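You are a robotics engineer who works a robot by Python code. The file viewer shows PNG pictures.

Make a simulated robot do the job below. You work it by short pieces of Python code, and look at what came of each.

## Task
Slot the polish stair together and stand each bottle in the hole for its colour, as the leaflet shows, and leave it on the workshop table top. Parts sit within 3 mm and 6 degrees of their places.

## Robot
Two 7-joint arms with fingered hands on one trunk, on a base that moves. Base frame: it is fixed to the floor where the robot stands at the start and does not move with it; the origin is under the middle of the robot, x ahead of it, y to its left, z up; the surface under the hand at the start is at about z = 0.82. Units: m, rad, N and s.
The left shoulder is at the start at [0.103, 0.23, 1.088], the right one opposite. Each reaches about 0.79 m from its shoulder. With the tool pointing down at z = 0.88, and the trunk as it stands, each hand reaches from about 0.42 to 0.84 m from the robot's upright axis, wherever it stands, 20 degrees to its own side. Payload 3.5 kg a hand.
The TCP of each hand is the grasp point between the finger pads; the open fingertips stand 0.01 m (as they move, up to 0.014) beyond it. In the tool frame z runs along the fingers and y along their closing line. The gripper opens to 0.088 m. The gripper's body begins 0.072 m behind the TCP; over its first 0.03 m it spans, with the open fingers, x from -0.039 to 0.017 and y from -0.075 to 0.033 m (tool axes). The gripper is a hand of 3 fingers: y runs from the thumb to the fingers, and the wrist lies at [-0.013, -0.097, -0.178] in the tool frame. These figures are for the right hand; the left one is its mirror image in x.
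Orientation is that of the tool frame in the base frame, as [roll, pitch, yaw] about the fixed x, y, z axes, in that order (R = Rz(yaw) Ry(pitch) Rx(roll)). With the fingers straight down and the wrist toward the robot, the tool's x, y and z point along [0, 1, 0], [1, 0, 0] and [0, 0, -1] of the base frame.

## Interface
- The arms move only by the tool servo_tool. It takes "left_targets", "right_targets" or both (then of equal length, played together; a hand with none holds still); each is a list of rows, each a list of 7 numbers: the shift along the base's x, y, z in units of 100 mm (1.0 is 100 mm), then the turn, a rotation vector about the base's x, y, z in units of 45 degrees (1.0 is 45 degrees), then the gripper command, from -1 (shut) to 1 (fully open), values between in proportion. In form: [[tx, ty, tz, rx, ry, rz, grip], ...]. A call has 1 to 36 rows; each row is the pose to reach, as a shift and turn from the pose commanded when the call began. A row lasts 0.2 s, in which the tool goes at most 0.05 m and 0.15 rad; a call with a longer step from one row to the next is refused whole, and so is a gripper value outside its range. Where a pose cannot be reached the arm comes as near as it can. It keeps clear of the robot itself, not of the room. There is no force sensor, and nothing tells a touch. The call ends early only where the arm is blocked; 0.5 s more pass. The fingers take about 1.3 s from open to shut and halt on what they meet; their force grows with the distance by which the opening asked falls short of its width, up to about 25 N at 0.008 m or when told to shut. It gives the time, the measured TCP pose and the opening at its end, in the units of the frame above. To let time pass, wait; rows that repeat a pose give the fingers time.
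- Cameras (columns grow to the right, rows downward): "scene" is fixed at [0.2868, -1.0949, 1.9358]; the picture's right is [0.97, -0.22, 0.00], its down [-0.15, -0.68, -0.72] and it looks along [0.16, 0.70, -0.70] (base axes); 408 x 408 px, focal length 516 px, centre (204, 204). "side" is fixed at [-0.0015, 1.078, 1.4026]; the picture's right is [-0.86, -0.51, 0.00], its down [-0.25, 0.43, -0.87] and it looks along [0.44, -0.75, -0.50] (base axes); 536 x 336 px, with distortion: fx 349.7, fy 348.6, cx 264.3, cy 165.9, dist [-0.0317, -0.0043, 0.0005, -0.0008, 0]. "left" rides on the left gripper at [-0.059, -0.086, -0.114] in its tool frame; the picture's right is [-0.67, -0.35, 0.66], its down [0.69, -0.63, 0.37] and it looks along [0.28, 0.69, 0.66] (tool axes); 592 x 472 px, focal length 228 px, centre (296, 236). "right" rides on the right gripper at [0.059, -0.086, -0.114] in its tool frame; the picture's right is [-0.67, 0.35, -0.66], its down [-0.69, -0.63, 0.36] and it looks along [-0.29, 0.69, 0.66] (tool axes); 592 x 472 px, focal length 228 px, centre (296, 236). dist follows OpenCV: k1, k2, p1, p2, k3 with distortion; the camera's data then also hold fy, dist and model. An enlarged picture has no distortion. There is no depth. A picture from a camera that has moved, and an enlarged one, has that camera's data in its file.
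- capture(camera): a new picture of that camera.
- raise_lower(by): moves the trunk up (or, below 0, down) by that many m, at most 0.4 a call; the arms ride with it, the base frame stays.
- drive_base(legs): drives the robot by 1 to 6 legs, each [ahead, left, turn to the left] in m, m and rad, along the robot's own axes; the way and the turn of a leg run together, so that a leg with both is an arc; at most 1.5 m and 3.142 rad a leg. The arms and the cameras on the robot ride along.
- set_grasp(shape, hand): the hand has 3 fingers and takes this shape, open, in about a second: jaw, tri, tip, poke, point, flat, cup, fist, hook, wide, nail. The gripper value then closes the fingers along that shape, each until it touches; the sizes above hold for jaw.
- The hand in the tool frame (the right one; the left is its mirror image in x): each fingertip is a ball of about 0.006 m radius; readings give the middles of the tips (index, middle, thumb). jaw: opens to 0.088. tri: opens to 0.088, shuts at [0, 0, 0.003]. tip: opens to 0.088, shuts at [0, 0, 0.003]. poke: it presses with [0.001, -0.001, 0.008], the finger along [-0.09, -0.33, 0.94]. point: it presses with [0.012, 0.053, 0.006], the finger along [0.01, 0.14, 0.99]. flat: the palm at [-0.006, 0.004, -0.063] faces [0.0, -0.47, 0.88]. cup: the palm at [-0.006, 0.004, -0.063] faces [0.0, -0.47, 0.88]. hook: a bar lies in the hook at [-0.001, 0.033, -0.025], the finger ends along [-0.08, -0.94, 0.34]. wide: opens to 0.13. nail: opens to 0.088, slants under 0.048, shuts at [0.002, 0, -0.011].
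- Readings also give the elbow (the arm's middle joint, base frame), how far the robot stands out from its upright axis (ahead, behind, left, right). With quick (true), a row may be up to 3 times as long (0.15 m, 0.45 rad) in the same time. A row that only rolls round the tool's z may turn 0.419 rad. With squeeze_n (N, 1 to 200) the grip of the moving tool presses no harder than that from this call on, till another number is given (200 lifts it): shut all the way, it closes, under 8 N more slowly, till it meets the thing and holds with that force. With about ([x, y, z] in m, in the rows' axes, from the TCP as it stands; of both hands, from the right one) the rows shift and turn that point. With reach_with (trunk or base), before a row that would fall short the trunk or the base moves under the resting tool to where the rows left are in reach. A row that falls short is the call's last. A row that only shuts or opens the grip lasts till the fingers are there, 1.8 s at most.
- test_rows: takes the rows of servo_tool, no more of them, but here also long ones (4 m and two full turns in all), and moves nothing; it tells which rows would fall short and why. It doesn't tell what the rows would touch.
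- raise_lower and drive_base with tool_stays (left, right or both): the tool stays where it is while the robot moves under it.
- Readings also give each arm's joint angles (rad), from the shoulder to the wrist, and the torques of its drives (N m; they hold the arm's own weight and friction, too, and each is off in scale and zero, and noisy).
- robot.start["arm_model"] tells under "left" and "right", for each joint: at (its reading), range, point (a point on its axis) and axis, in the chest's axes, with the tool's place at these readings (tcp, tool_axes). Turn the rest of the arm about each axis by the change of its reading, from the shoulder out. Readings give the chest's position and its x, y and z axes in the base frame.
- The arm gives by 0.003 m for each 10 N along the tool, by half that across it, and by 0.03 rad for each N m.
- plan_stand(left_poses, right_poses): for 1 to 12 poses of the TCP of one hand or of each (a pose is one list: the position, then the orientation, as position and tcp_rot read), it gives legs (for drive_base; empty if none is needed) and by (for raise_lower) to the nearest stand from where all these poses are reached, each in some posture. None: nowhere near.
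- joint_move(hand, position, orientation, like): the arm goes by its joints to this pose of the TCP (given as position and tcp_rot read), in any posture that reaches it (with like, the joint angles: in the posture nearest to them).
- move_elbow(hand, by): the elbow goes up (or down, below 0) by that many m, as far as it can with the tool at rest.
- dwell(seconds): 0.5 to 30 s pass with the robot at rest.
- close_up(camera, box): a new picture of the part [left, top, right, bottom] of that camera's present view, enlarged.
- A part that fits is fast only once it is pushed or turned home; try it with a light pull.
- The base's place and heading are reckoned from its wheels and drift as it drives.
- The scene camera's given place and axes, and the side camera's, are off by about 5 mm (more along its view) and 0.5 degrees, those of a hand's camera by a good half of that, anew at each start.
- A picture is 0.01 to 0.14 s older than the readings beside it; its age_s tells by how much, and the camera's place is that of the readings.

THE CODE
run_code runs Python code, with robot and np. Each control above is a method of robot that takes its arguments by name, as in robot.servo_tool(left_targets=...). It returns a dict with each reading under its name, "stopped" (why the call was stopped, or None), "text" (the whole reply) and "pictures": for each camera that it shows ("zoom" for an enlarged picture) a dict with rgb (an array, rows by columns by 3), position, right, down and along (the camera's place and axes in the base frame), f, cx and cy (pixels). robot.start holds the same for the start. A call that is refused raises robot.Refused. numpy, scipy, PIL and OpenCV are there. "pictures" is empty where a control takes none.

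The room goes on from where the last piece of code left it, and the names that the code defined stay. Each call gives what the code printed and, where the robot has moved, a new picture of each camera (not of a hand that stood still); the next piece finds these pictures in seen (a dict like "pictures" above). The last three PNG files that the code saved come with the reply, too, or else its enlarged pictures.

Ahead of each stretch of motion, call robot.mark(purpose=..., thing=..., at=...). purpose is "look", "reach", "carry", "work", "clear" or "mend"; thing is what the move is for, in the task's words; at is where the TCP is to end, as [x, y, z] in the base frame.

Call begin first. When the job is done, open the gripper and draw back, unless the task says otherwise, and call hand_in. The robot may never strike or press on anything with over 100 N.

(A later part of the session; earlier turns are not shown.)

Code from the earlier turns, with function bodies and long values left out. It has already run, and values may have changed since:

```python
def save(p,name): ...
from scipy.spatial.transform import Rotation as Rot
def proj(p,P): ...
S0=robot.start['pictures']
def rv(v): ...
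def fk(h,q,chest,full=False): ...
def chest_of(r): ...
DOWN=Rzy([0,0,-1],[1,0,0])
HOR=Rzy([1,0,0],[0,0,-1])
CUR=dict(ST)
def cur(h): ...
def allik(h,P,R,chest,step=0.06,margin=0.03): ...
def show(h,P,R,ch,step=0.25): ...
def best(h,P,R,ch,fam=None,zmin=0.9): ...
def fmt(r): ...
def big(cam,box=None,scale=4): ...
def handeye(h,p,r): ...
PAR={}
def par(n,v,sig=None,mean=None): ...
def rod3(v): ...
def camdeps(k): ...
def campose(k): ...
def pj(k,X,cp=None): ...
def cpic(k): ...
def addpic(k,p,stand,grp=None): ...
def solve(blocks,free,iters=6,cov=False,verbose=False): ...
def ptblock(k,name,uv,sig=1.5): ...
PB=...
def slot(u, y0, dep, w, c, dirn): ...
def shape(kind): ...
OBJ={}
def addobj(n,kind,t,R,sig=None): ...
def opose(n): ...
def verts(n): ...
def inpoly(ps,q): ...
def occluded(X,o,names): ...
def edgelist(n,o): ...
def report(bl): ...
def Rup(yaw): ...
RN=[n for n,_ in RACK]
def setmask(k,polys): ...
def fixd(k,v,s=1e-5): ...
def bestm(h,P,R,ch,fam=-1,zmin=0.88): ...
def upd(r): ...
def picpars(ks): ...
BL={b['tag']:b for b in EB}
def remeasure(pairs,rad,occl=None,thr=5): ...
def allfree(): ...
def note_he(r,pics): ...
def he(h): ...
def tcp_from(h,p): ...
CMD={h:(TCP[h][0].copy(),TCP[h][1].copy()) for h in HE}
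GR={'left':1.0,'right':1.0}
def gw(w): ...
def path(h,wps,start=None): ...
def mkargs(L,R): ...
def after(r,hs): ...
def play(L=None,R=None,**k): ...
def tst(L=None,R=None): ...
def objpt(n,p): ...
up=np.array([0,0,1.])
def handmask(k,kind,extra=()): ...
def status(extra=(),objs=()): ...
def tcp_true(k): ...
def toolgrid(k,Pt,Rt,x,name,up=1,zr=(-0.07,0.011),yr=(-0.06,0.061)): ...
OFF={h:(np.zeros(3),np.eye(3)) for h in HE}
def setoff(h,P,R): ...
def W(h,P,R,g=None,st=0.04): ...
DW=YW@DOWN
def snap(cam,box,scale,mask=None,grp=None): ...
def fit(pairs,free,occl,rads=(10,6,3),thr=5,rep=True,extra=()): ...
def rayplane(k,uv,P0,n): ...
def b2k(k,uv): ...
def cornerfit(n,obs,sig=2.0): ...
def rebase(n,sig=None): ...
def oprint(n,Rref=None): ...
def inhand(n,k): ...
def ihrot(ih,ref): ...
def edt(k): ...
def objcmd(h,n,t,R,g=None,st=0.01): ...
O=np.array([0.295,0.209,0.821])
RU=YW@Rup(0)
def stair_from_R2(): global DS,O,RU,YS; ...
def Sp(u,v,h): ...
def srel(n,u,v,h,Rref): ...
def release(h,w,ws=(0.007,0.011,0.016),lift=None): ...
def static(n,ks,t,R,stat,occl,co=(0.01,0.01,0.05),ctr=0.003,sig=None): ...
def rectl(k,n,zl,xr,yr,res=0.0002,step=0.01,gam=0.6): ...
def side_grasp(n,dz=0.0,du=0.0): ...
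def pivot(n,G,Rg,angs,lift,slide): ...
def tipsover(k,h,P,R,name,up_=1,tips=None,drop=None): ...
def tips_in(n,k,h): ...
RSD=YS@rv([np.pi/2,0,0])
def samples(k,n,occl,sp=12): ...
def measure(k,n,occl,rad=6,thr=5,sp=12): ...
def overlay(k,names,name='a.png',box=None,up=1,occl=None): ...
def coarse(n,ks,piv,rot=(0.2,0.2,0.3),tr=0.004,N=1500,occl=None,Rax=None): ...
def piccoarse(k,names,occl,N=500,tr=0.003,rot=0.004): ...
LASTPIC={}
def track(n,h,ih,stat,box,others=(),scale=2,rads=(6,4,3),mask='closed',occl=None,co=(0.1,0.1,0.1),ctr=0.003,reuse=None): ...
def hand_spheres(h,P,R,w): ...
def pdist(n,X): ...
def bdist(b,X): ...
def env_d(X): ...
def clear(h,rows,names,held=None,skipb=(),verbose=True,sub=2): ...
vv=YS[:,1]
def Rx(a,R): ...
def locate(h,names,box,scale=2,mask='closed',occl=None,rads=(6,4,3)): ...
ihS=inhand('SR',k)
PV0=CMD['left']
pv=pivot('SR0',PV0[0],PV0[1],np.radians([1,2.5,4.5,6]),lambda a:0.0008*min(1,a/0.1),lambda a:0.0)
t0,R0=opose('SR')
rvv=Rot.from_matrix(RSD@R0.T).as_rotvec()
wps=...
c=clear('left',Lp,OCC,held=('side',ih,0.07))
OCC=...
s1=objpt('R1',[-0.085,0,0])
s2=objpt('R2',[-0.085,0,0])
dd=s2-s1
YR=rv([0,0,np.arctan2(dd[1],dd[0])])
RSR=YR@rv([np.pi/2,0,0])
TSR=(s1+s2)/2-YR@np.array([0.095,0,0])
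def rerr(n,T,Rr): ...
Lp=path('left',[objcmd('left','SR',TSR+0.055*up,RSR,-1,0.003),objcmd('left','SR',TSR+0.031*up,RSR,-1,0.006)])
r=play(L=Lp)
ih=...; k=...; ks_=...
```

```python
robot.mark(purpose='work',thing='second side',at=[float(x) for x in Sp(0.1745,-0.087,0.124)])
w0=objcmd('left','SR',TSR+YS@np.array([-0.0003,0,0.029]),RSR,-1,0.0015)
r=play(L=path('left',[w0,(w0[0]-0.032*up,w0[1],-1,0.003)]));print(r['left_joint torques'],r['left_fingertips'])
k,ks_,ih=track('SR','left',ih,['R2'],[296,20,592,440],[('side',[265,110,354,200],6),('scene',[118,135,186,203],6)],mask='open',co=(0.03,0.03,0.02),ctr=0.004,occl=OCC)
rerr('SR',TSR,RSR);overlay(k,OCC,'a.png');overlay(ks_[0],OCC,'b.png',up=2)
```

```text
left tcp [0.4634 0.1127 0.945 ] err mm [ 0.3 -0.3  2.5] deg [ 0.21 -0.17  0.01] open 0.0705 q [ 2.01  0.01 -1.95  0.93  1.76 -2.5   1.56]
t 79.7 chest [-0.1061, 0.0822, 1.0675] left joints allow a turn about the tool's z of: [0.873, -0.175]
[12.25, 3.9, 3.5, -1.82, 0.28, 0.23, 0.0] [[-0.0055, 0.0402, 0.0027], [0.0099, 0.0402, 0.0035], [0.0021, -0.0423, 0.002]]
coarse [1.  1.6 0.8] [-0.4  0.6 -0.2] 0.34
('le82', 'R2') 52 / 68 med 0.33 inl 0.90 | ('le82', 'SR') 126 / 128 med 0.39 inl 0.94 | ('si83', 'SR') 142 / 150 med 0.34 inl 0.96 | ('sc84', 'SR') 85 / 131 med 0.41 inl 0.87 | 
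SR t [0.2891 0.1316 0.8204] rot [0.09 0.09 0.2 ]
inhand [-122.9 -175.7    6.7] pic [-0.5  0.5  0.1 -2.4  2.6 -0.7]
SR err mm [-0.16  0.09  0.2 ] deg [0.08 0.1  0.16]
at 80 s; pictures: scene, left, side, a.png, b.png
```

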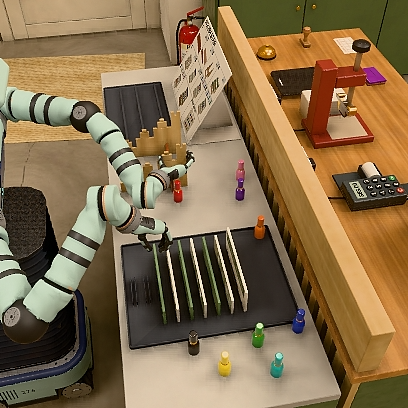

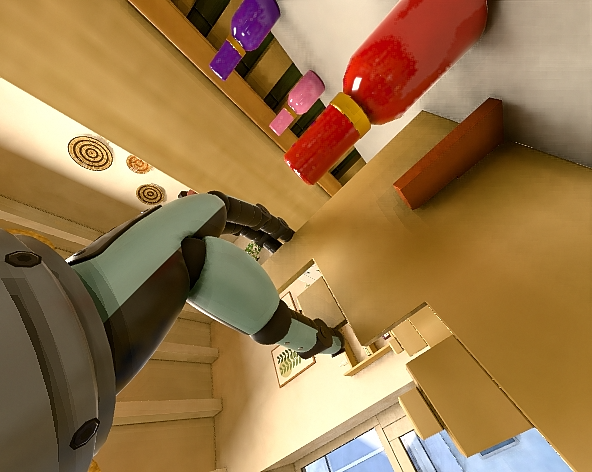

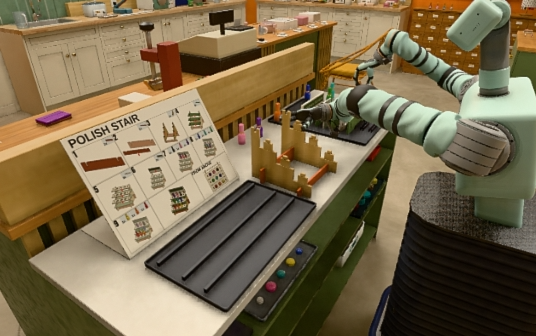

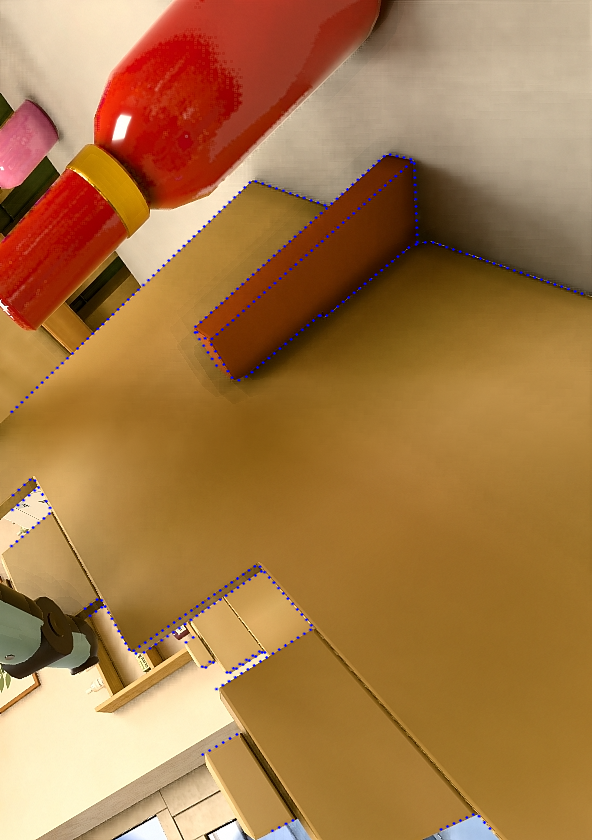

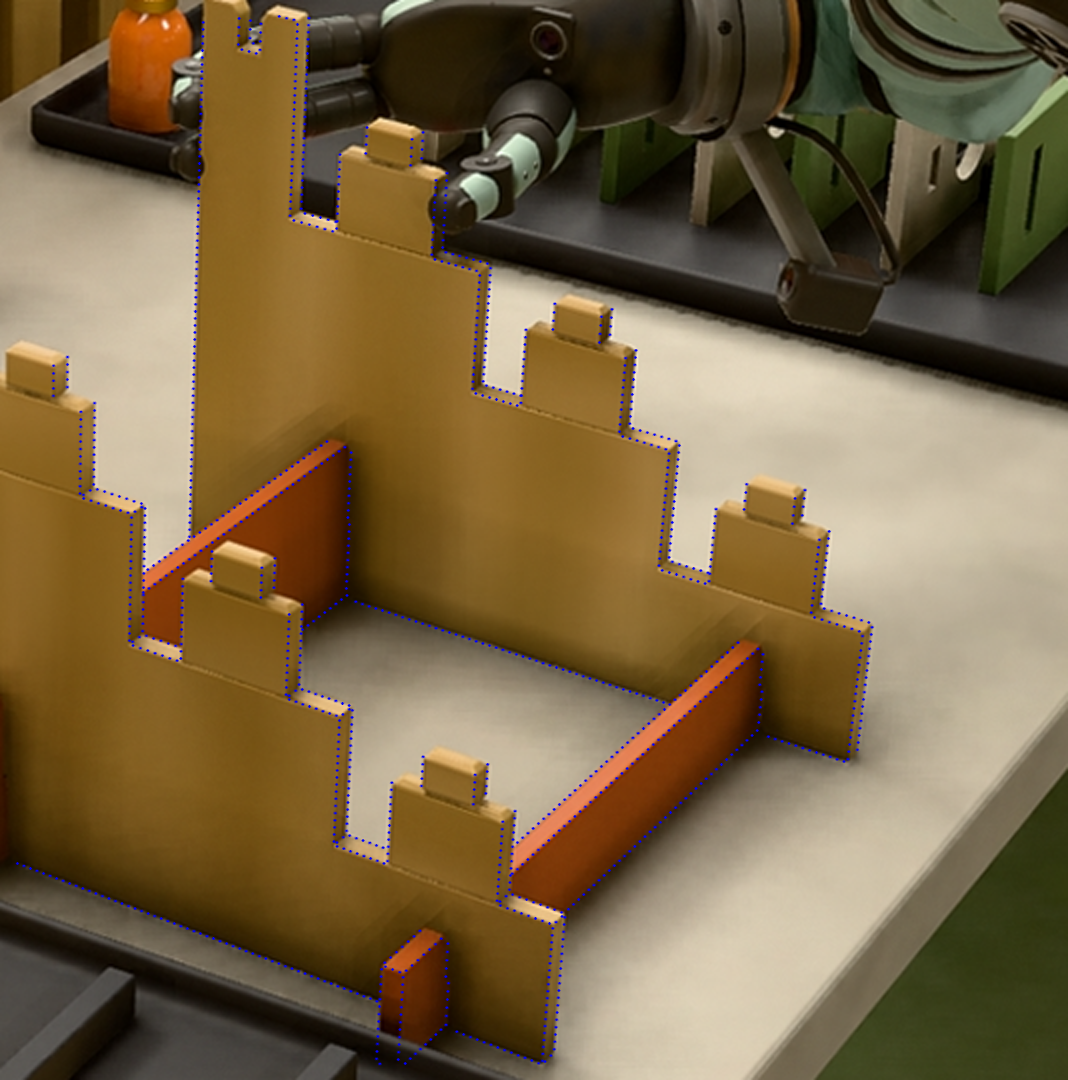

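```python
def chest_now(): return chest_of(CUR)
def arm_view(h,q,cam='side'):
    P,R,pts,axs=fk(h,q,chest_now(),True);Wp=P+R@np.array([0,-0.097,-0.178]);segs=[(pts[1],pts[3],0.06),(pts[3],Wp,0.06),(Wp,P,0.05)]
    X=np.array([Sp(u,v,hh) for u,hh in((0,0.04),(0.03,0.08),(0.09,0.115),(0.15,0.15),(0.195,0.19),(0.1,0.0)) for v in(-0.11,0,0.11)]);o=np.array(S0[cam]['position']);m=9
    for a,b,rr in segs:
        for s in np.linspace(0,1,8):
            c=a+(b-a)*s;d=X-o;t=np.clip(((c-o)@d.T)/(d*d).sum(1),0,1);m=min(m,np.linalg.norm(o+d*t[:,None]-c,axis=1).min()-rr)
    return m
for P,yw in[((0.36,0.38,1.18),-0.3),((0.40,0.40,1.15),-0.5),((0.42,0.42,1.2),-0.6),((0.34,0.34,1.22),-0.3)]:
    Rw=rv([0,0,yw])@DOWN;s=allik('left',P,Rw,chest_now(),0.2);s=s[(s[:,5]<0)&(s[:,2]<0.3)]
    t_,R_=he('left');pc=dict(position=np.array(P)+Rw@t_,right=(Rw@R_)[:,0],down=(Rw@R_)[:,1],along=(Rw@R_)[:,2],f=228.5,cx=296,cy=236)
    print(P,yw,proj(pc,np.array([Sp(0.03,0.11,0.07),Sp(0.03,-0.11,0.07),Sp(0.15,0.11,0.14),Sp(0.15,-0.11,0.14)])).round().tolist())
    for q in s: print('   ',q[:7].round(2),q[7:10].round(2),round(q[10],2),'view',round(arm_view('left',q[:7]),3))
```

```text
(0.36, 0.38, 1.18) -0.3 [[465.0, 303.0], [582.0, 173.0], [381.0, 244.0], [475.0, 125.0]]
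    [ 1.68  1.4  -0.5   1.66  2.37 -2.19  1.18] [0.12 0.56 1.15] 0.5 view -0.015
    [ 1.88  1.52 -0.83  1.68  2.36 -1.95  1.03] [0.09 0.56 1.18] 0.5 view 0.007
    [ 2.08  1.57 -1.1   1.68  2.37 -1.82  0.95] [0.08 0.56 1.2 ] 0.49 view 0.007
    [ 2.28  1.6  -1.37  1.69  2.38 -1.72  0.88] [0.06 0.56 1.22] 0.48 view 0.007
    [ 2.48  1.6  -1.62  1.69  2.39 -1.63  0.83] [0.05 0.56 1.23] 0.47 view 0.007
    [ 2.68  1.59 -1.88  1.69  2.41 -1.54  0.77] [0.04 0.55 1.25] 0.29 view 0.007
    [ 2.88  1.56 -2.14  1.68  2.44 -1.45  0.69] [0.03 0.55 1.26] 0.09 view 0.007
(0.4, 0.4, 1.15) -0.5 [[496.0, 290.0], [577.0, 135.0], [388.0, 240.0], [459.0, 106.0]]
    [ 1.48  1.13 -0.14  1.49  2.32 -2.45  1.01] [0.17 0.53 1.09] 0.42 view -0.052
    [ 1.68  1.43 -0.67  1.51  2.33 -1.91  0.69] [0.12 0.56 1.15] 0.53 view -0.015
    [ 1.88  1.51 -0.99  1.52  2.38 -1.74  0.58] [0.1  0.56 1.18] 0.49 view 0.004
    [ 2.08  1.55 -1.27  1.52  2.41 -1.62  0.5 ] [0.09 0.56 1.2 ] 0.45 view 0.004
    [ 2.28  1.56 -1.55  1.52  2.45 -1.53  0.43] [0.08 0.56 1.22] 0.41 view 0.004
    [ 2.48  1.55 -1.82  1.52  2.5  -1.44  0.36] [0.07 0.55 1.23] 0.37 view 0.004
    [ 2.68  1.52 -2.1   1.52  2.56 -1.34  0.28] [0.06 0.54 1.25] 0.29 view 0.004
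    [ 2.88  1.45 -2.41  1.51  2.67 -1.23  0.15] [0.05 0.53 1.28] 0.09 view 0.004
(0.42, 0.42, 1.2) -0.6 [[515.0, 282.0], [565.0, 142.0], [410.0, 243.0], [460.0, 121.0]]
    [ 1.88  1.31 -0.72  1.16  2.44 -2.12  0.55] [0.14 0.53 1.18] 0.43 view -0.002
    [ 2.08  1.39 -1.11  1.17  2.53 -1.91  0.4 ] [0.12 0.53 1.21] 0.34 view 0.026
    [ 2.28  1.42 -1.45  1.17  2.61 -1.76  0.29] [0.11 0.53 1.23] 0.25 view 0.051
    [ 2.48  1.42 -1.79  1.17  2.71 -1.65  0.18] [0.09 0.53 1.25] 0.15 view 0.055
(0.34, 0.34, 1.22) -0.3 [[441.0, 320.0], [540.0, 208.0], [368.0, 265.0], [451.0, 162.0]]
    [ 1.88  1.32 -0.57  1.65  2.49 -2.35  1.39] [0.14 0.53 1.18] 0.37 view 0.002
    [ 2.08  1.44 -0.91  1.66  2.45 -2.08  1.21] [0.11 0.54 1.21] 0.41 view 0.032
    [ 2.28  1.49 -1.19  1.67  2.45 -1.92  1.1 ] [0.08 0.54 1.23] 0.41 view 0.052
    [ 2.48  1.52 -1.46  1.67  2.46 -1.8   1.02] [0.07 0.54 1.25] 0.4 view 0.052
    [ 2.68  1.51 -1.73  1.67  2.48 -1.69  0.94] [0.05 0.54 1.26] 0.29 view 0.052
    [ 2.88  1.49 -2.    1.66  2.51 -1.58  0.85] [0.04 0.53 1.28] 0.09 view 0.052
at 80 s; pictures: none, as the robot has not moved
```

```python
def rows_of(h,poses,g=1.0,off=(0,0,0),base=None):
    P0,R0=base if base is not None else cur(h);out=[];prev=np.zeros(3)
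    for p in poses:
        P,R=p[0],p[1];gg=p[2] if len(p)>2 and p[2] is not None else g;v=Rot.from_matrix(R@R0.T).as_rotvec();n=np.linalg.norm(v)
        if n>1e-6:
            v2=v-2*np.pi*v/n
            if np.linalg.norm(v2-prev)<np.linalg.norm(v-prev): v=v2
        prev=v;out.append([float(x) for x in np.r_[(np.array(P,float)-np.array(off)-P0)*10,v/(np.pi/4),gg]])
    return out
setoff('left',*tcp_true(k))
P0,R0=CMD['left'];P1=P0+0.0015*up;g=gw(0.087)
LPARK=(np.array([0.36,0.38,1.21]),rv([0,0,-0.45])@DOWN)
robot.mark(purpose='clear',thing='second side',at=[float(x) for x in LPARK[0]])
La=[(P1,R0,gw(0.078)),(P1,R0,g),(P1-0.008*vv+0.001*up,R0,g),(P1-0.022*vv+0.008*up,R0,g)]
dR=Rot.from_matrix(LPARK[1]@R0.T).as_rotvec()
GRs=GR['left'];GR['left']=g
Lb=path('left',[(P1-0.028*vv+[-0.005,0,0.05],rv(dR*0.08)@R0,g,0.025),(P1-0.02*vv+[-0.025,0,0.12],rv(dR*0.3)@R0,g,0.04),(np.array([0.40,0.20,1.15]),rv(dR*0.65)@R0,g,0.045),(LPARK[0],LPARK[1],g,0.045)],start=La[-1][:2]);GR['left']=GRs
print(len(La+Lb),tst(La+Lb));c=clear('left',(La+Lb)[3:],OCC,sub=0)
r=play(L=La+Lb)
kl=snap('left',[340,70,592,400],3,'open');ks=snap('side',[240,125,345,205],6);kc=snap('scene',[112,105,192,205],6)
for n in OCC: rebase(n,[0.005,0.005,0.0003,0.02,0.02,0.05])
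piccoarse(kl,OCC,OCC)
bl,C=fit([(kk,n) for kk in(kl,ks,kc) for n in OCC],['o_'+n for n in OCC]+['pic_'+kl],OCC,(5,4,3))
srel('SL',0,0.085,0,RSD);srel('SR',0,-0.085,0,RSD);srel('R1',0.03,0,0,RU);srel('R2',0.16,0,0,RU);print(PAR['pic_'+kl]*1000)
overlay(kl,OCC,'a.png',up=1.3);overlay(ks,OCC,'b.png',up=2);overlay(kc,OCC,'c.png',up=2)
```

```text
off left [-0.1 -0.3 -2. ] [ 0.03 -0.07  0.01]
18 every row is in reach
clear [(np.float64(13.5), 'SR', 'hand', 'row1', 's24')]
left tcp [0.3611 0.3782 1.2116] err mm [ 1.1 -1.8  1.6] deg [-0.01 -0.01  0.09] open 0.0825 q [ 1.98  1.47 -0.84  1.53  2.49 -2.05  0.9 ]
t 85.1 chest [-0.1048, 0.0841, 1.0653] left joints allow a turn about the tool's z of: [0.524, -1.745]
('le85', 'SR') 129 / 130 med 0.19 inl 0.99 | ('le85', 'SL') 107 / 108 med 0.19 inl 0.93 | ('le85', 'R1') 82 / 82 med 0.10 inl 1.00 | ('le85', 'R2') 70 / 70 med 0.13 inl 0.99 | ('si86', 'SR') 109 / 117 med 0.21 inl 1.00 | ('si86', 'SL') 166 / 177 med 0.26 inl 0.99 | ('si86', 'R1') 51 / 56 med 0.24 inl 1.00 | ('si86', 'R2') 42 / 51 med 0.25 inl 0.95 | ('sc87', 'SR') 150 / 153 med 0.20 inl 0.94 | ('sc87', 'SL') 130 / 131 med 0.26 inl 0.95 | ('sc87', 'R1') 47 / 49 med 0.20 inl 0.96 | ('sc87', 'R2') 34 / 36 med 0.36 inl 0.82 | 
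SL stair err mm [-1.63 -0.23  0.18] deg [-0.    0.06  0.21]
SR stair err mm [-0.4  -0.1   0.15] deg [-0.02  0.07  0.2 ]
R1 stair err mm [-0.91  0.    0.15] deg [-0.04  0.18  0.58]
R2 stair err mm [-0.68  0.33 -0.01] deg [-0.   -0.07  0.55]
[-0.5033  0.3777  0.4837 -0.6748 -0.43    0.6814]
at 85 s; pictures: scene, left, side, a.png, b.png, c.png
```

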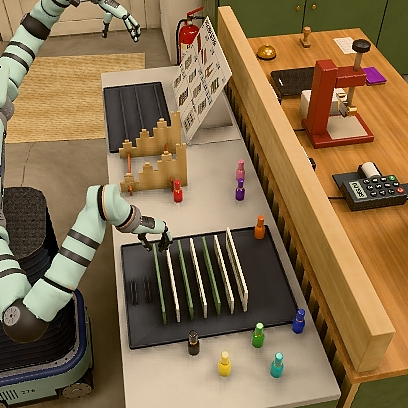

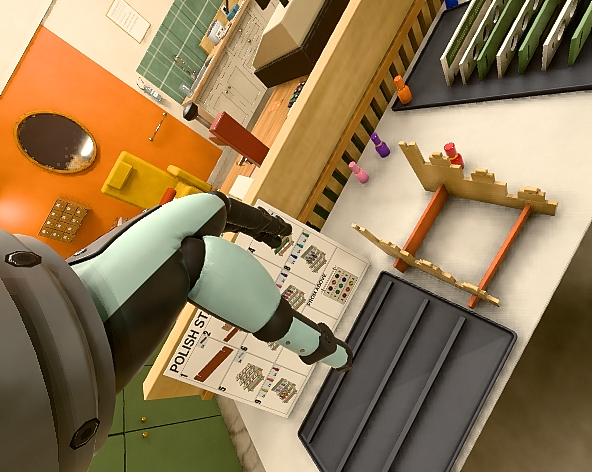

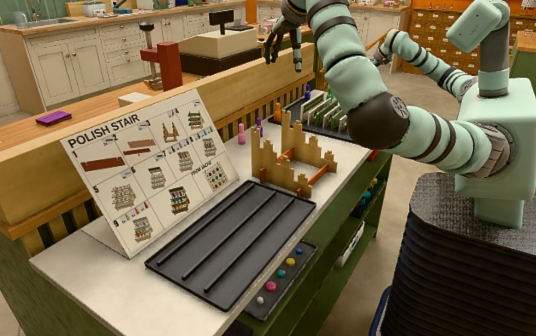

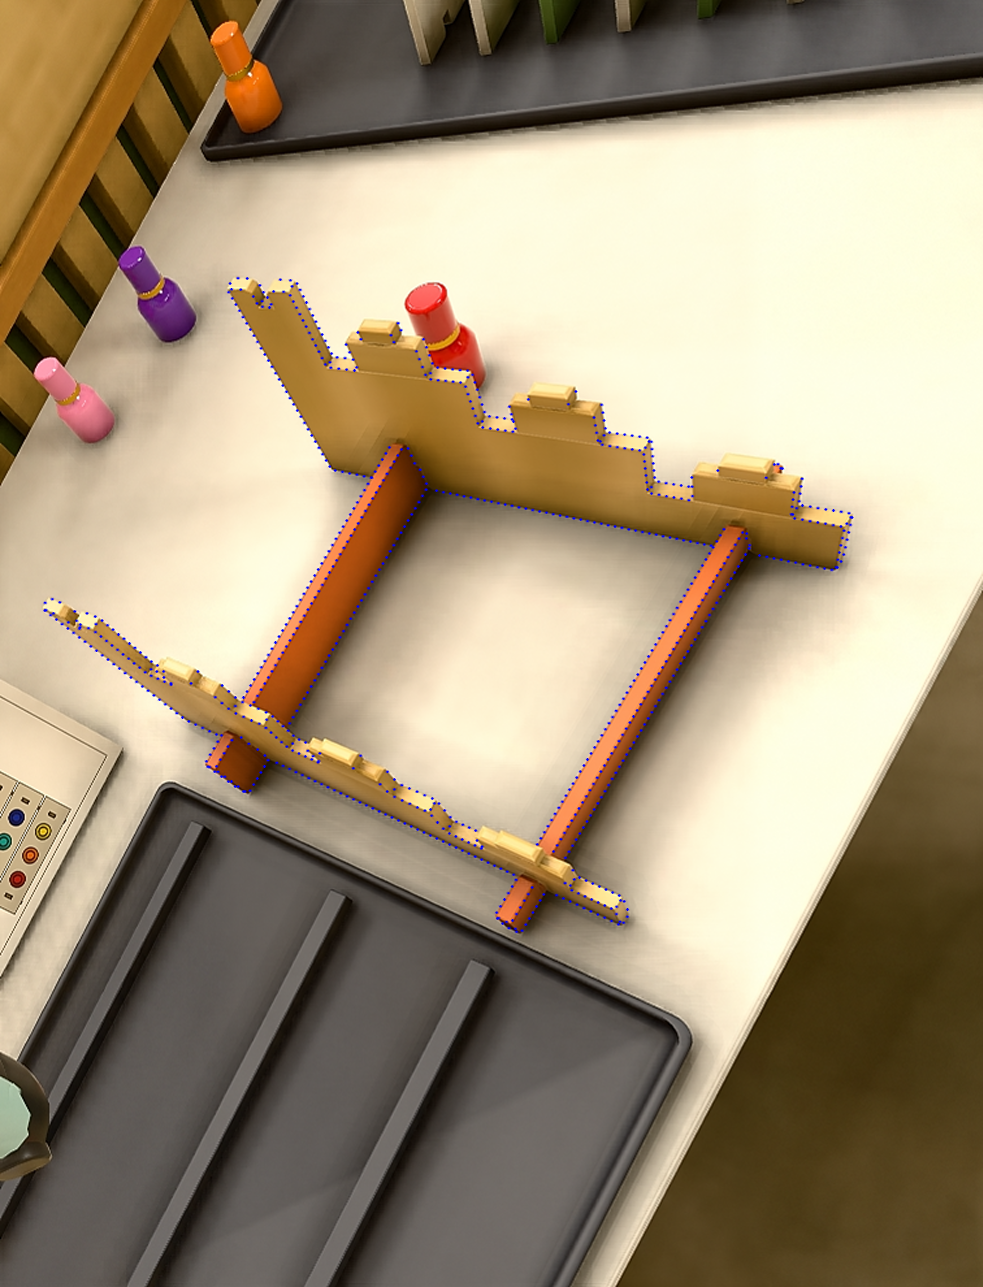

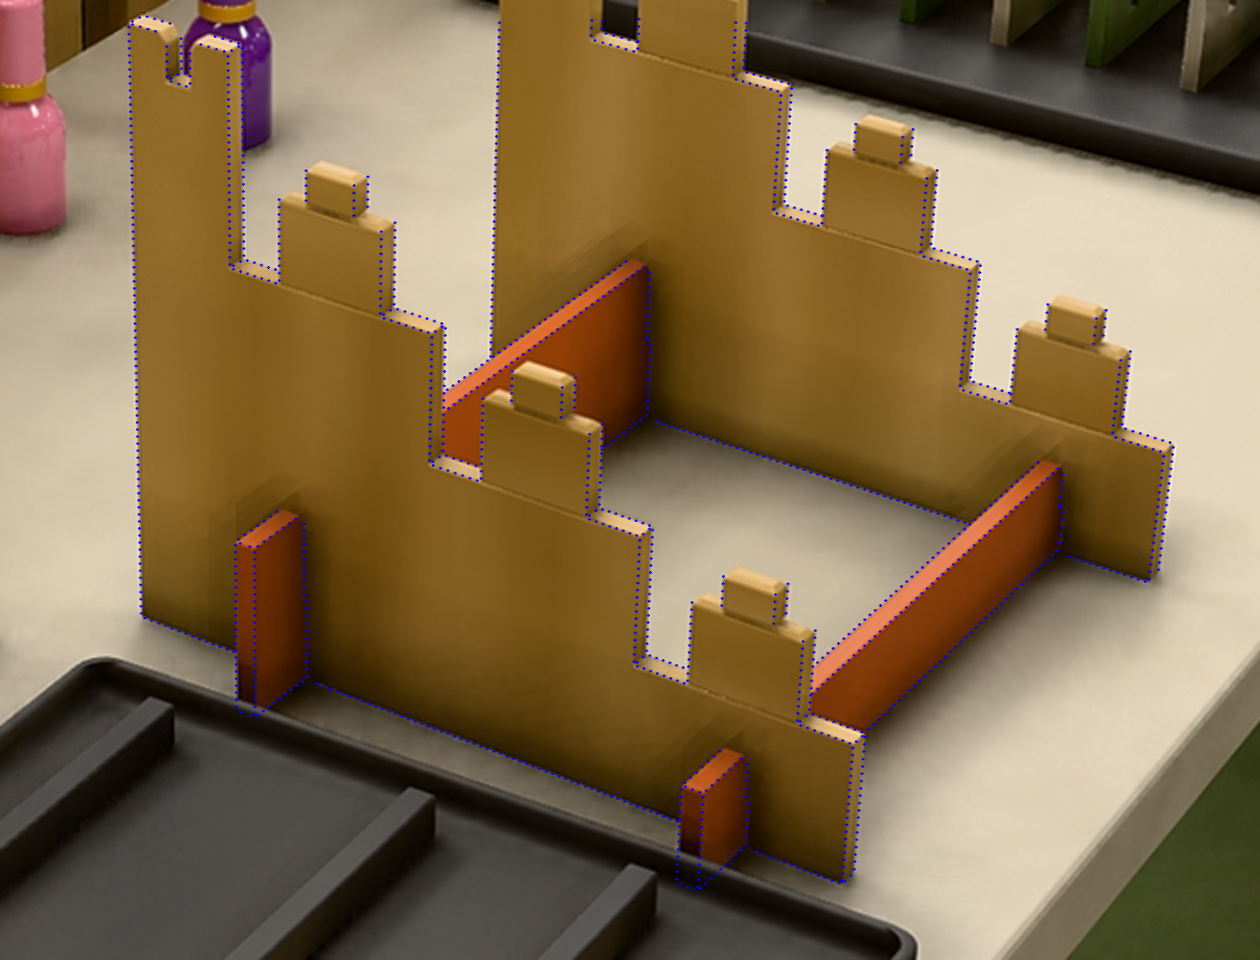

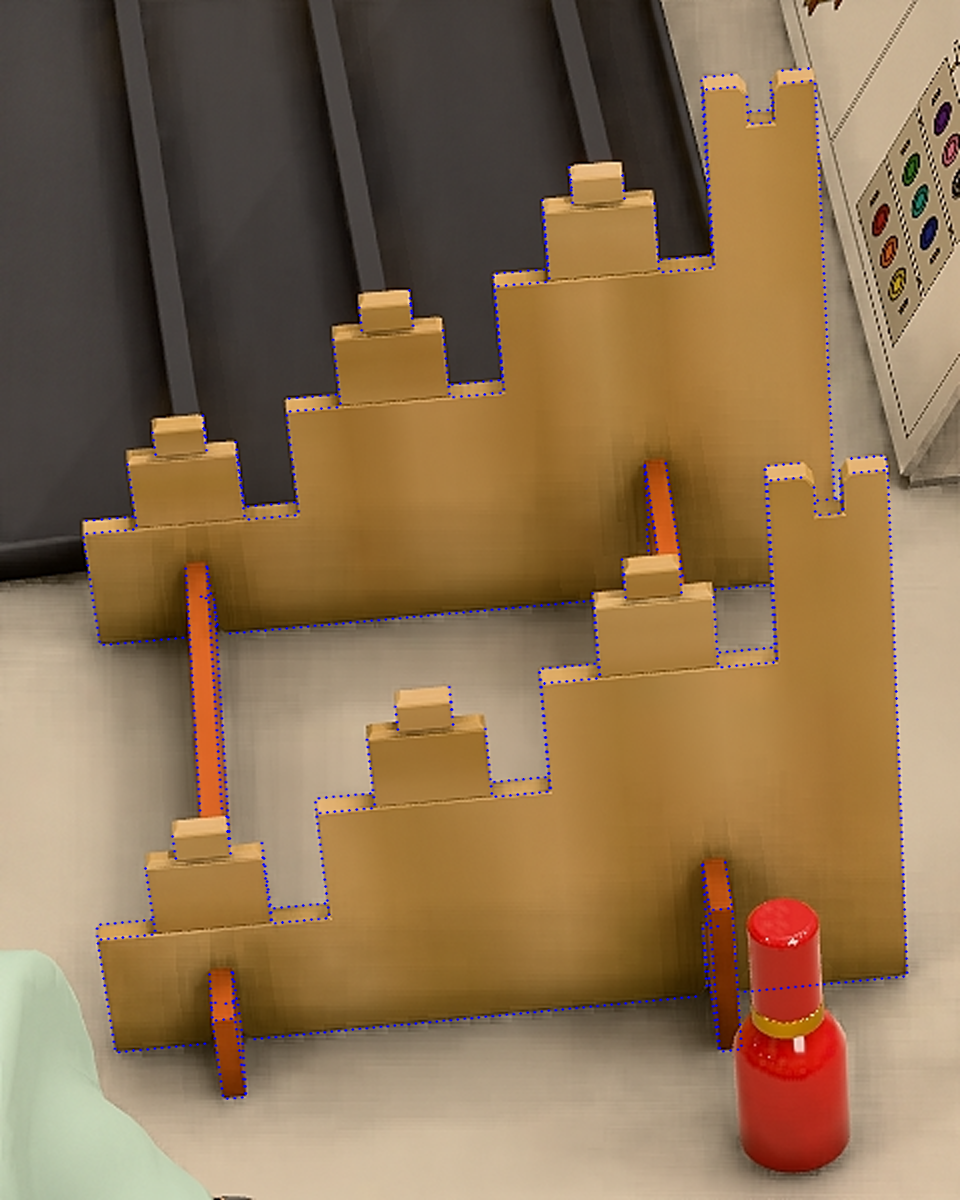

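```python
for t_ in [t_ for t_ in BL if t_[1] in('R1','R2')]: del BL[t_]
FN=[]
for n in OCC: addobj('F_'+n,OBJ[n]['kind'],*opose(n),[0.005,0.005,0.005,0.003,0.003,0.05]);FN.append('F_'+n)
remeasure([(kk,n) for kk in(kl,ks,kc) for n in FN],3,FN)
old={n:opose(n)[0] for n in FN+RN}
C=solve(list(BL.values())+PB,allfree(),3,cov=True);status(['pic_'+kl])
print({n:((opose(n)[0]-old[n])*1000).round(2).tolist() for n in old})
for n in OCC: OBJ[n]['t0'],OBJ[n]['R0']=opose('F_'+n);par('o_'+n,np.zeros(6),[0.005,0.005,0.0003,0.02,0.02,0.05])
def stair_update():
    global O,YS,RU,DS,RSH,HS,RSD
    a=objpt('SL',[0.09,0.1,0]);b=objpt('SR',[0.09,0.1,0]);d=a-b;yaw=np.arctan2(-d[0],d[1]);YS=rv([0,0,yaw]);O=(a+b)/2-YS@np.array([0.09,0,0]);O[2]=(objpt('SL',[0.1,0,0])[2]+objpt('SR',[0.1,0,0])[2])/2
    RU=YS@Rup(0);DS=YS@DOWN;RSH=YS@np.array([[0,-1,0],[-1,0,0],[0,0,-1.]]);HS=YS@HOR;RSD=YS@rv([np.pi/2,0,0]);print('O',O,np.degrees(yaw),'span',np.linalg.norm(d))
stair_update()
for n,v in(('SL',0.085),('SR',-0.085)): srel(n,0,v,0,RSD)
def rollR(s,R0,R1):
    v=Rot.from_matrix(R1@R0.T).as_rotvec();ax=np.array([-1,0,1])/np.sqrt(2)
    if v@ax<0: v=v-2*np.pi*v/np.linalg.norm(v)
    return rv(v*s)@R0
def shelf_carry(G,T,Rg,RT):
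    pts=[(G+0.10*up+[0,0.0,0],0.03),(np.array([0.6*G[0]+0.14,-0.20,1.035]),0.22),(np.array([0.3*G[0]+0.25,-0.09,1.075]),0.48),(np.array([0.355,0.04,1.08]),0.74),(np.array([0.5*(T[0]+0.35),0.16,1.06]),0.93),(np.array([T[0],T[1]-0.005,max(T[2]+0.04,1.02)]),1.0)]
    return [(p,rollR(s,Rg,RT)) for p,s in pts]
for n,i in(('g1',2),('g2',1),('g3',0),('w3',0)):
    G=objpt(n,[0,0.028-0.009+0.003,0]);T=Sp(0.06*i+0.002+0.006,0,0.043+0.036*i)
    cw=shelf_carry(G,T+0.04*up,DW,HS)
    print(n,tst(None,[(G+0.05*up,DW,-0.7),(G,DW,-0.7)]+[(p,R,-1) for p,R in cw]+[(T,HS,-1),(T-0.03*YS[:,0],HS,-1)]))
```

```text
cam_scene [ 0.01 -5.04  1.92 -6.68 -5.87  3.23  0.03] +- [2.01 1.7  1.35 0.94 1.17 1.33 0.49]
cam_side [-2.16 -1.17  0.32 -0.19  0.67  0.88 -0.03] +- [1.87 1.58 1.24 1.02 1.31 1.13 0.48]
cam_left [ 1.94  0.08  1.49 -5.5  -0.58  5.89 -0.19] +- [1.17 1.14 1.23 1.53 1.52 1.49 0.47]
cam_right [-2.27  0.32 -2.14  1.81  8.25 -3.17  0.1 ] +- [1.15 1.11 1.17 1.64 1.58 1.61 0.46]
pic_le85 [-0.4   0.19  0.3  -0.25 -0.32  0.49] +- [0.71 0.69 0.6  1.35 1.37 1.19]
{'F_SR': [0.16, -0.15, -0.01], 'F_SL': [0.16, -0.14, -0.04], 'F_R1': [0.15, -0.16, -0.18], 'F_R2': [0.15, -0.16, 0.09], 'g1': [0.11, -0.16, 0.07], 'w1': [0.13, -0.16, 0.1], 'g2': [0.13, -0.16, 0.13], 'w2': [0.14, -0.17, 0.17], 'g3': [0.15, -0.18, 0.2], 'w3': [0.16, -0.18, 0.24], 'sign': [0.19, -0.19, 0.27]}
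O [0.2961 0.2156 0.8203] -4.754130242956503 span 0.1698586034808292
SL stair err mm [-0.01  0.28  0.03] deg [ 0.01  0.01 -0.22]
SR stair err mm [-0.04  0.41  0.02] deg [-0.01  0.02 -0.23]
g1 every row is in reach
g2 every row is in reach
g3 every row is in reach
w3 every row is in reach
at 85 s; pictures: scene, side
```

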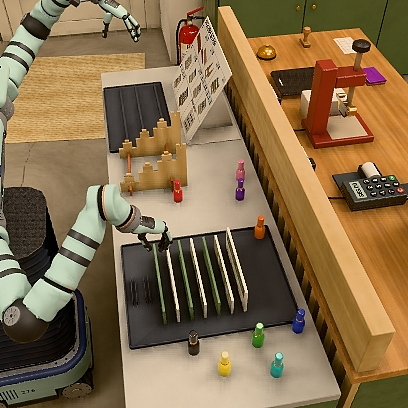

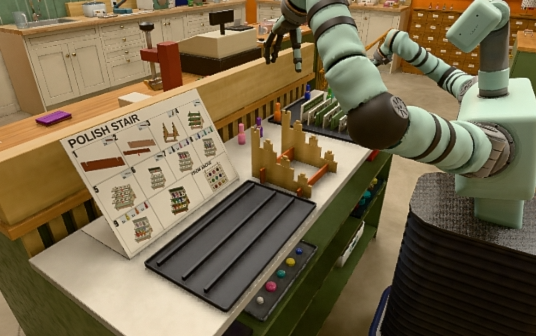

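```python
def rack_box(n): return [90,110,386,400]
def rack_pick(n,depth,sq,xb=0.0,Rg=None,first=None):
    Rg=DW if Rg is None else Rg
    H={'green':0.028,'white':0.028,'sign':0.08}[OBJ[n]['kind']]
    G=objpt(n,[0,H-depth,xb])-Rg@np.array([0,0,0.003])
    k,P,R,bl=locate('right',RN,rack_box(n),2);e=(P-G)*1000;print('pre',e.round(1))
    r=play(R=path('right',[W('right',G+(depth+0.004)*up,Rg,None,0.008),W('right',G,Rg,None,0.005)]))
    k,P,R,bl=locate('right',RN,rack_box(n),2);e=(P-G)*1000;print('at',e.round(1));tips_in(n,k,'right')
    if np.abs(e).max()>3.5: return G,None
    w=W('right',G,Rg)
    r=play(R=[(w[0],w[1],GR['right']),(w[0],w[1],-1)],squeeze_n=sq);print(r['right_fingertips'])
    return G,r
OFF['right']=(np.array([-0.0005,0.0,-0.002]),rv(np.radians([-0.05,0.1,0.0])))
G=objpt('g1',[0,0.028-0.009+0.003,0])
robot.mark(purpose='reach',thing='green shelf',at=[float(x) for x in G])
r=play(R=path('right',[W('right',G+0.055*up,DW,None,0.03),W('right',G+0.026*up,DW,None,0.015)]))
G,r=rack_pick('g1',0.009,9)
```

```text
right tcp [ 0.3468 -0.2727  0.9003] err mm [-0.1 -3.1  1.1] deg [-0.12 -0.02 -0.05] open 0.0134 q [ 0.48  1.19  0.09  2.15  1.57 -1.85  1.24]
t 86.6 chest [-0.1054, 0.084, 1.0673] right joints allow a turn about the tool's z of: [1.047, -1.92]
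('ri88', 'g1') 103 / 114 med 0.15 inl 0.99 | ('ri88', 'w1') 93 / 93 med 0.21 inl 1.00 | ('ri88', 'g2') 52 / 52 med 0.10 inl 0.92 | ('ri88', 'w2') 58 / 58 med 0.32 inl 1.00 | ('ri88', 'g3') 43 / 43 med 0.10 inl 0.98 | ('ri88', 'w3') 43 / 43 med 0.43 inl 1.00 | ('ri88', 'sign') 30 / 30 med 0.46 inl 1.00 | 
ri88 true tcp [ 0.347  -0.2721  0.9002] pic [ 0.5  0.6  0.1  0.4  2.  -0.2]
off right [-0.2  2.5 -0.9] [-0.09  0.1  -0.06]
pre [-0.3 -2.5 24.9]
right tcp [ 0.3487 -0.2662  0.8748] err mm [1.6 1.  0.5] deg [-0.1   0.08 -0.06] open 0.0134 q [ 0.45  1.12  0.07  2.15  1.48 -1.83  1.22]
t 88.2 chest [-0.1054, 0.0841, 1.0675] right joints allow a turn about the tool's z of: [1.047, -2.094]
('ri89', 'g1') 104 / 113 med 0.23 inl 1.00 | ('ri89', 'w1') 72 / 72 med 0.27 inl 0.99 | ('ri89', 'g2') 43 / 47 med 0.06 inl 1.00 | ('ri89', 'w2') 43 / 43 med 0.36 inl 1.00 | ('ri89', 'g3') 34 / 34 med 0.14 inl 1.00 | ('ri89', 'w3') 38 / 38 med 0.49 inl 0.97 | ('ri89', 'sign') 22 / 22 med 0.50 inl 1.00 | 
ri89 true tcp [ 0.3475 -0.2671  0.8756] pic [-1.  -0.8  0.9 -0.4  1.1 -1. ]
off right [-0.4 -0.  -1.3] [-0.14  0.13 -0.12]
at [0.2 2.5 0.4]
tips in part frame [array([ 7.1, 18.1, 12.9]), array([-7.2, 19.2, 13.1]), array([  3.2,  20.1, -12.1])]
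right tcp [ 0.348 -0.27   0.875] err mm [ 1.1 -0.3  1.1] deg [-0.07  0.17 -0.27] open 0.0008 q [ 0.44  1.12  0.08  2.15  1.48 -1.83  1.21]
t 89.5 chest [-0.1052, 0.0841, 1.0674] right joints allow a turn about the tool's z of: [1.047, -2.094]
[[0.0063, 0.0046, 0.0029], [-0.0093, 0.007, 0.0031], [-0.0005, -0.0079, 0.0019]]
at 90 s; pictures: scene, right, side, 480_zoom.png, 483_zoom.png, 484_zoom.png
```

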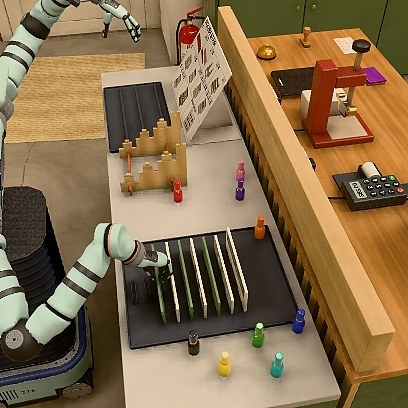

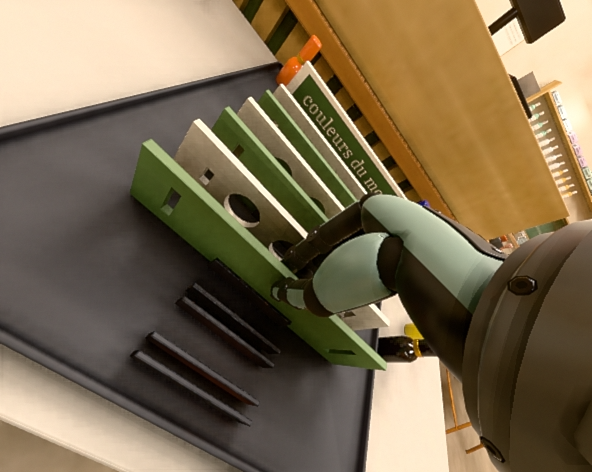

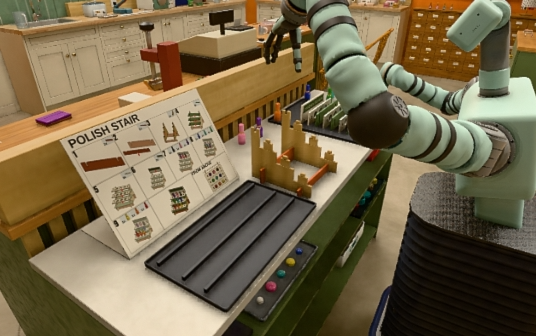

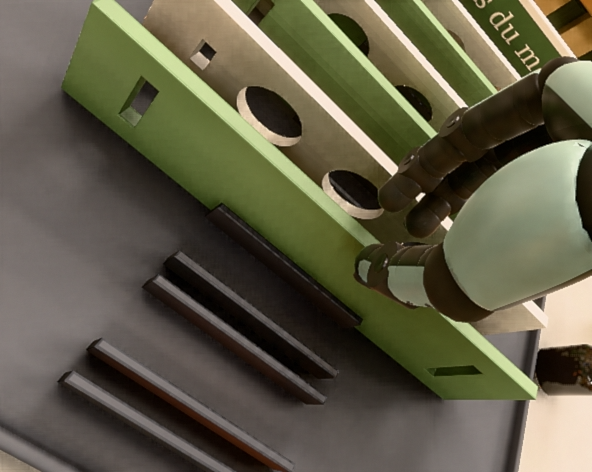

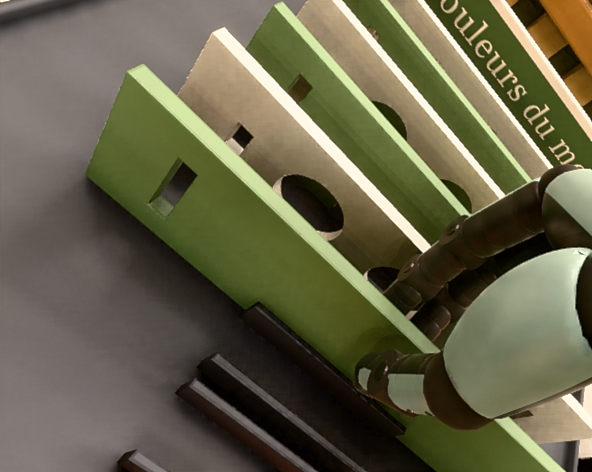

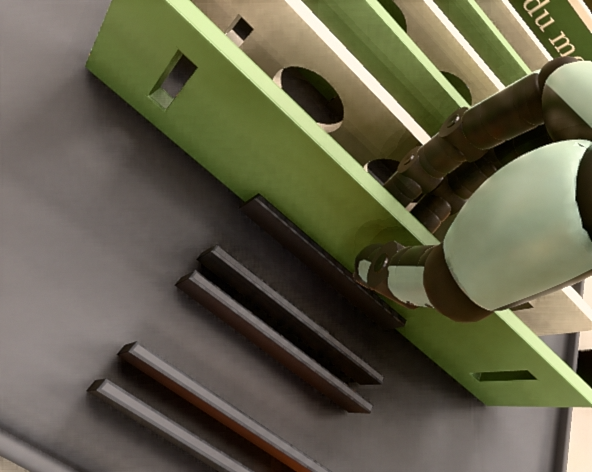

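```python
def smooth(rows,keep0=3,keep1=2,it=2):
    rows=list(rows)
    for _ in range(it):
        new=list(rows)
        for i in range(keep0,len(rows)-keep1):
            if i==0: continue
            a,b,c=rows[i-1],rows[i],rows[i+1]
            w=(Rot.from_matrix(a[1]@b[1].T).as_rotvec()+Rot.from_matrix(c[1]@b[1].T).as_rotvec())*0.25
            new[i]=(0.25*a[0]+0.5*b[0]+0.25*c[0],rv(w)@b[1],b[2])
        rows=new
    return rows
def shelf_T(i,white=False): return Sp(0.03+0.06*i,0,0.043+0.036*i+(0.024 if white else 0))
def hand_for(T,RT,ih): R=RT@ih[1].T;return T-R@ih[0],R
def carry_rows(G,Rg,Th,Rh):
    pts=[(G+0.025*up,0,0.009),(G+0.075*up,0,0.025),(G+0.125*up+[0.3*(0.36-G[0]),0.025,0],0.08,0.04),(np.array([0.5*G[0]+0.18,-0.17,1.055]),0.30,0.04),(np.array([0.2*G[0]+0.285,-0.06,1.085]),0.53,0.04),(np.array([0.35,0.06,1.085]),0.77,0.04),(np.array([0.5*(Th[0]+0.345),0.165,max(1.055,Th[2]+0.035)]),0.95,0.04),(np.array([Th[0]-0.004,Th[1]-0.006,max(Th[2]+0.025,1.0)]),1.0,0.035),(Th,1.0,0.025)]
    return smooth(path('right',[W('right',p,rollR(s,Rg,Rh),-1,st) for p,s,st in pts]),5,2)
ihN=(np.array([0,-0.0015,0.022]),DOWN.T@Rup(0))
RN.remove('g1')
Th,Rh=hand_for(shelf_T(2)+YS@np.array([-0.012,0,0.06]),RSH,ihN)
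Rp=carry_rows(G,DW,Th,Rh);print(len(Rp),tst(None,Rp));c=clear('right',Rp[3:],OCC+RN,held=('green',ihN,0.003),sub=0)
```

```text
33 every row is in reach
clear [(np.float64(11.9), 'SL', 'load', 'row30', 's2'), (np.float64(11.9), 'SR', 'load', 'row30', 's18'), (np.float64(29.4), 'w1', 'load', 'row1', 's0')]
at 90 s; pictures: scene, side
```

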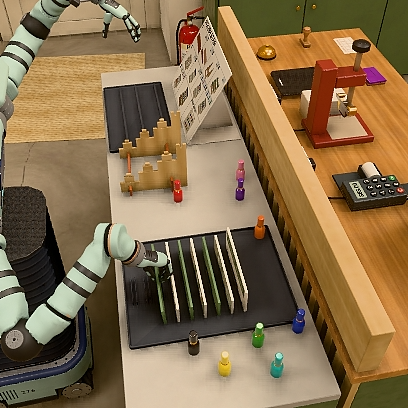

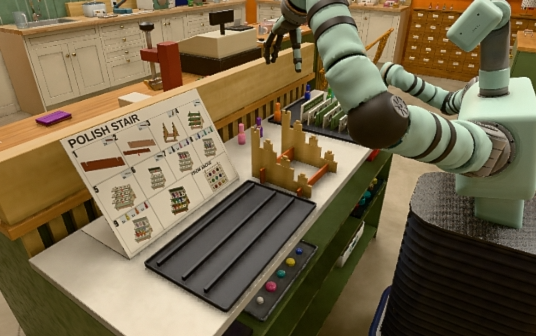

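```python
robot.mark(purpose='carry',thing='green shelf',at=[float(x) for x in hand_for(shelf_T(2),RSH,ihN)[0]])
r=play(R=Rp);print(r['right_fingertips'])
addobj('G3','green',shelf_T(2),RSH);OBJ['G3']['Rref']=RSH
LASTPIC.pop('right',None)
BR=[70,60,400,440];BS=[240,100,345,185];BLf=[370,110,560,320]
k,ks_,ih=track('G3','right',ihN,OCC,BR,[('side',BS,6)],co=(0.15,0.15,0.12),occl=OCC+['G3'])
print(ihrot(ih,ihN[1]));rerr('G3',shelf_T(2),RSH)
overlay(k,OCC+['G3'],'a.png',up=1.5);overlay(ks_[0],OCC+['G3'],'b.png',up=2)
save(robot.capture(camera='left')['pictures']['left'],'c.png')
```

```text
right tcp [0.4103 0.2065 0.9909] err mm [-1.   0.6 -1.6] deg [ 0.18 -0.    0.28] open 0.0013 q [ 1.85  0.16 -1.21  1.5   1.43 -2.24 -0.68]
t 96.6 chest [-0.1028, 0.0863, 1.064] right joints allow a turn about the tool's z of: [3.316, -0.698]
[[0.0063, 0.0046, 0.0029], [-0.0088, 0.0073, 0.003], [-0.0005, -0.0079, 0.0019]]
coarse [-0.3 -0.5  1.4] [-3.9 -0.7 -0.6] 0.18
('ri90', 'SR') 91 / 91 med 0.31 inl 0.82 | ('ri90', 'SL') 15 / 15 med 0.44 inl 1.00 | ('ri90', 'R1') 22 / 22 med 0.47 inl 1.00 | ('ri90', 'R2') 53 / 53 med 0.22 inl 1.00 | ('ri90', 'G3') 119 / 119 med 0.34 inl 0.97 | ('si91', 'G3') 114 / 120 med 0.23 inl 0.95 | 
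G3 t [0.4316 0.2039 0.9929] rot [-4.07 -0.55 -0.76]
inhand [ 0.7 -3.6 21.1] pic [ 0.5 -0.  -1.3 -0.6  1.6 -1.5]
[ 1.12  0.83 -4.03]
G3 err mm [-13.92  -0.39  57.55] deg [-4.01 -0.88 -0.76]
at 97 s; pictures: scene, right, side, a.png, b.png, c.png
```

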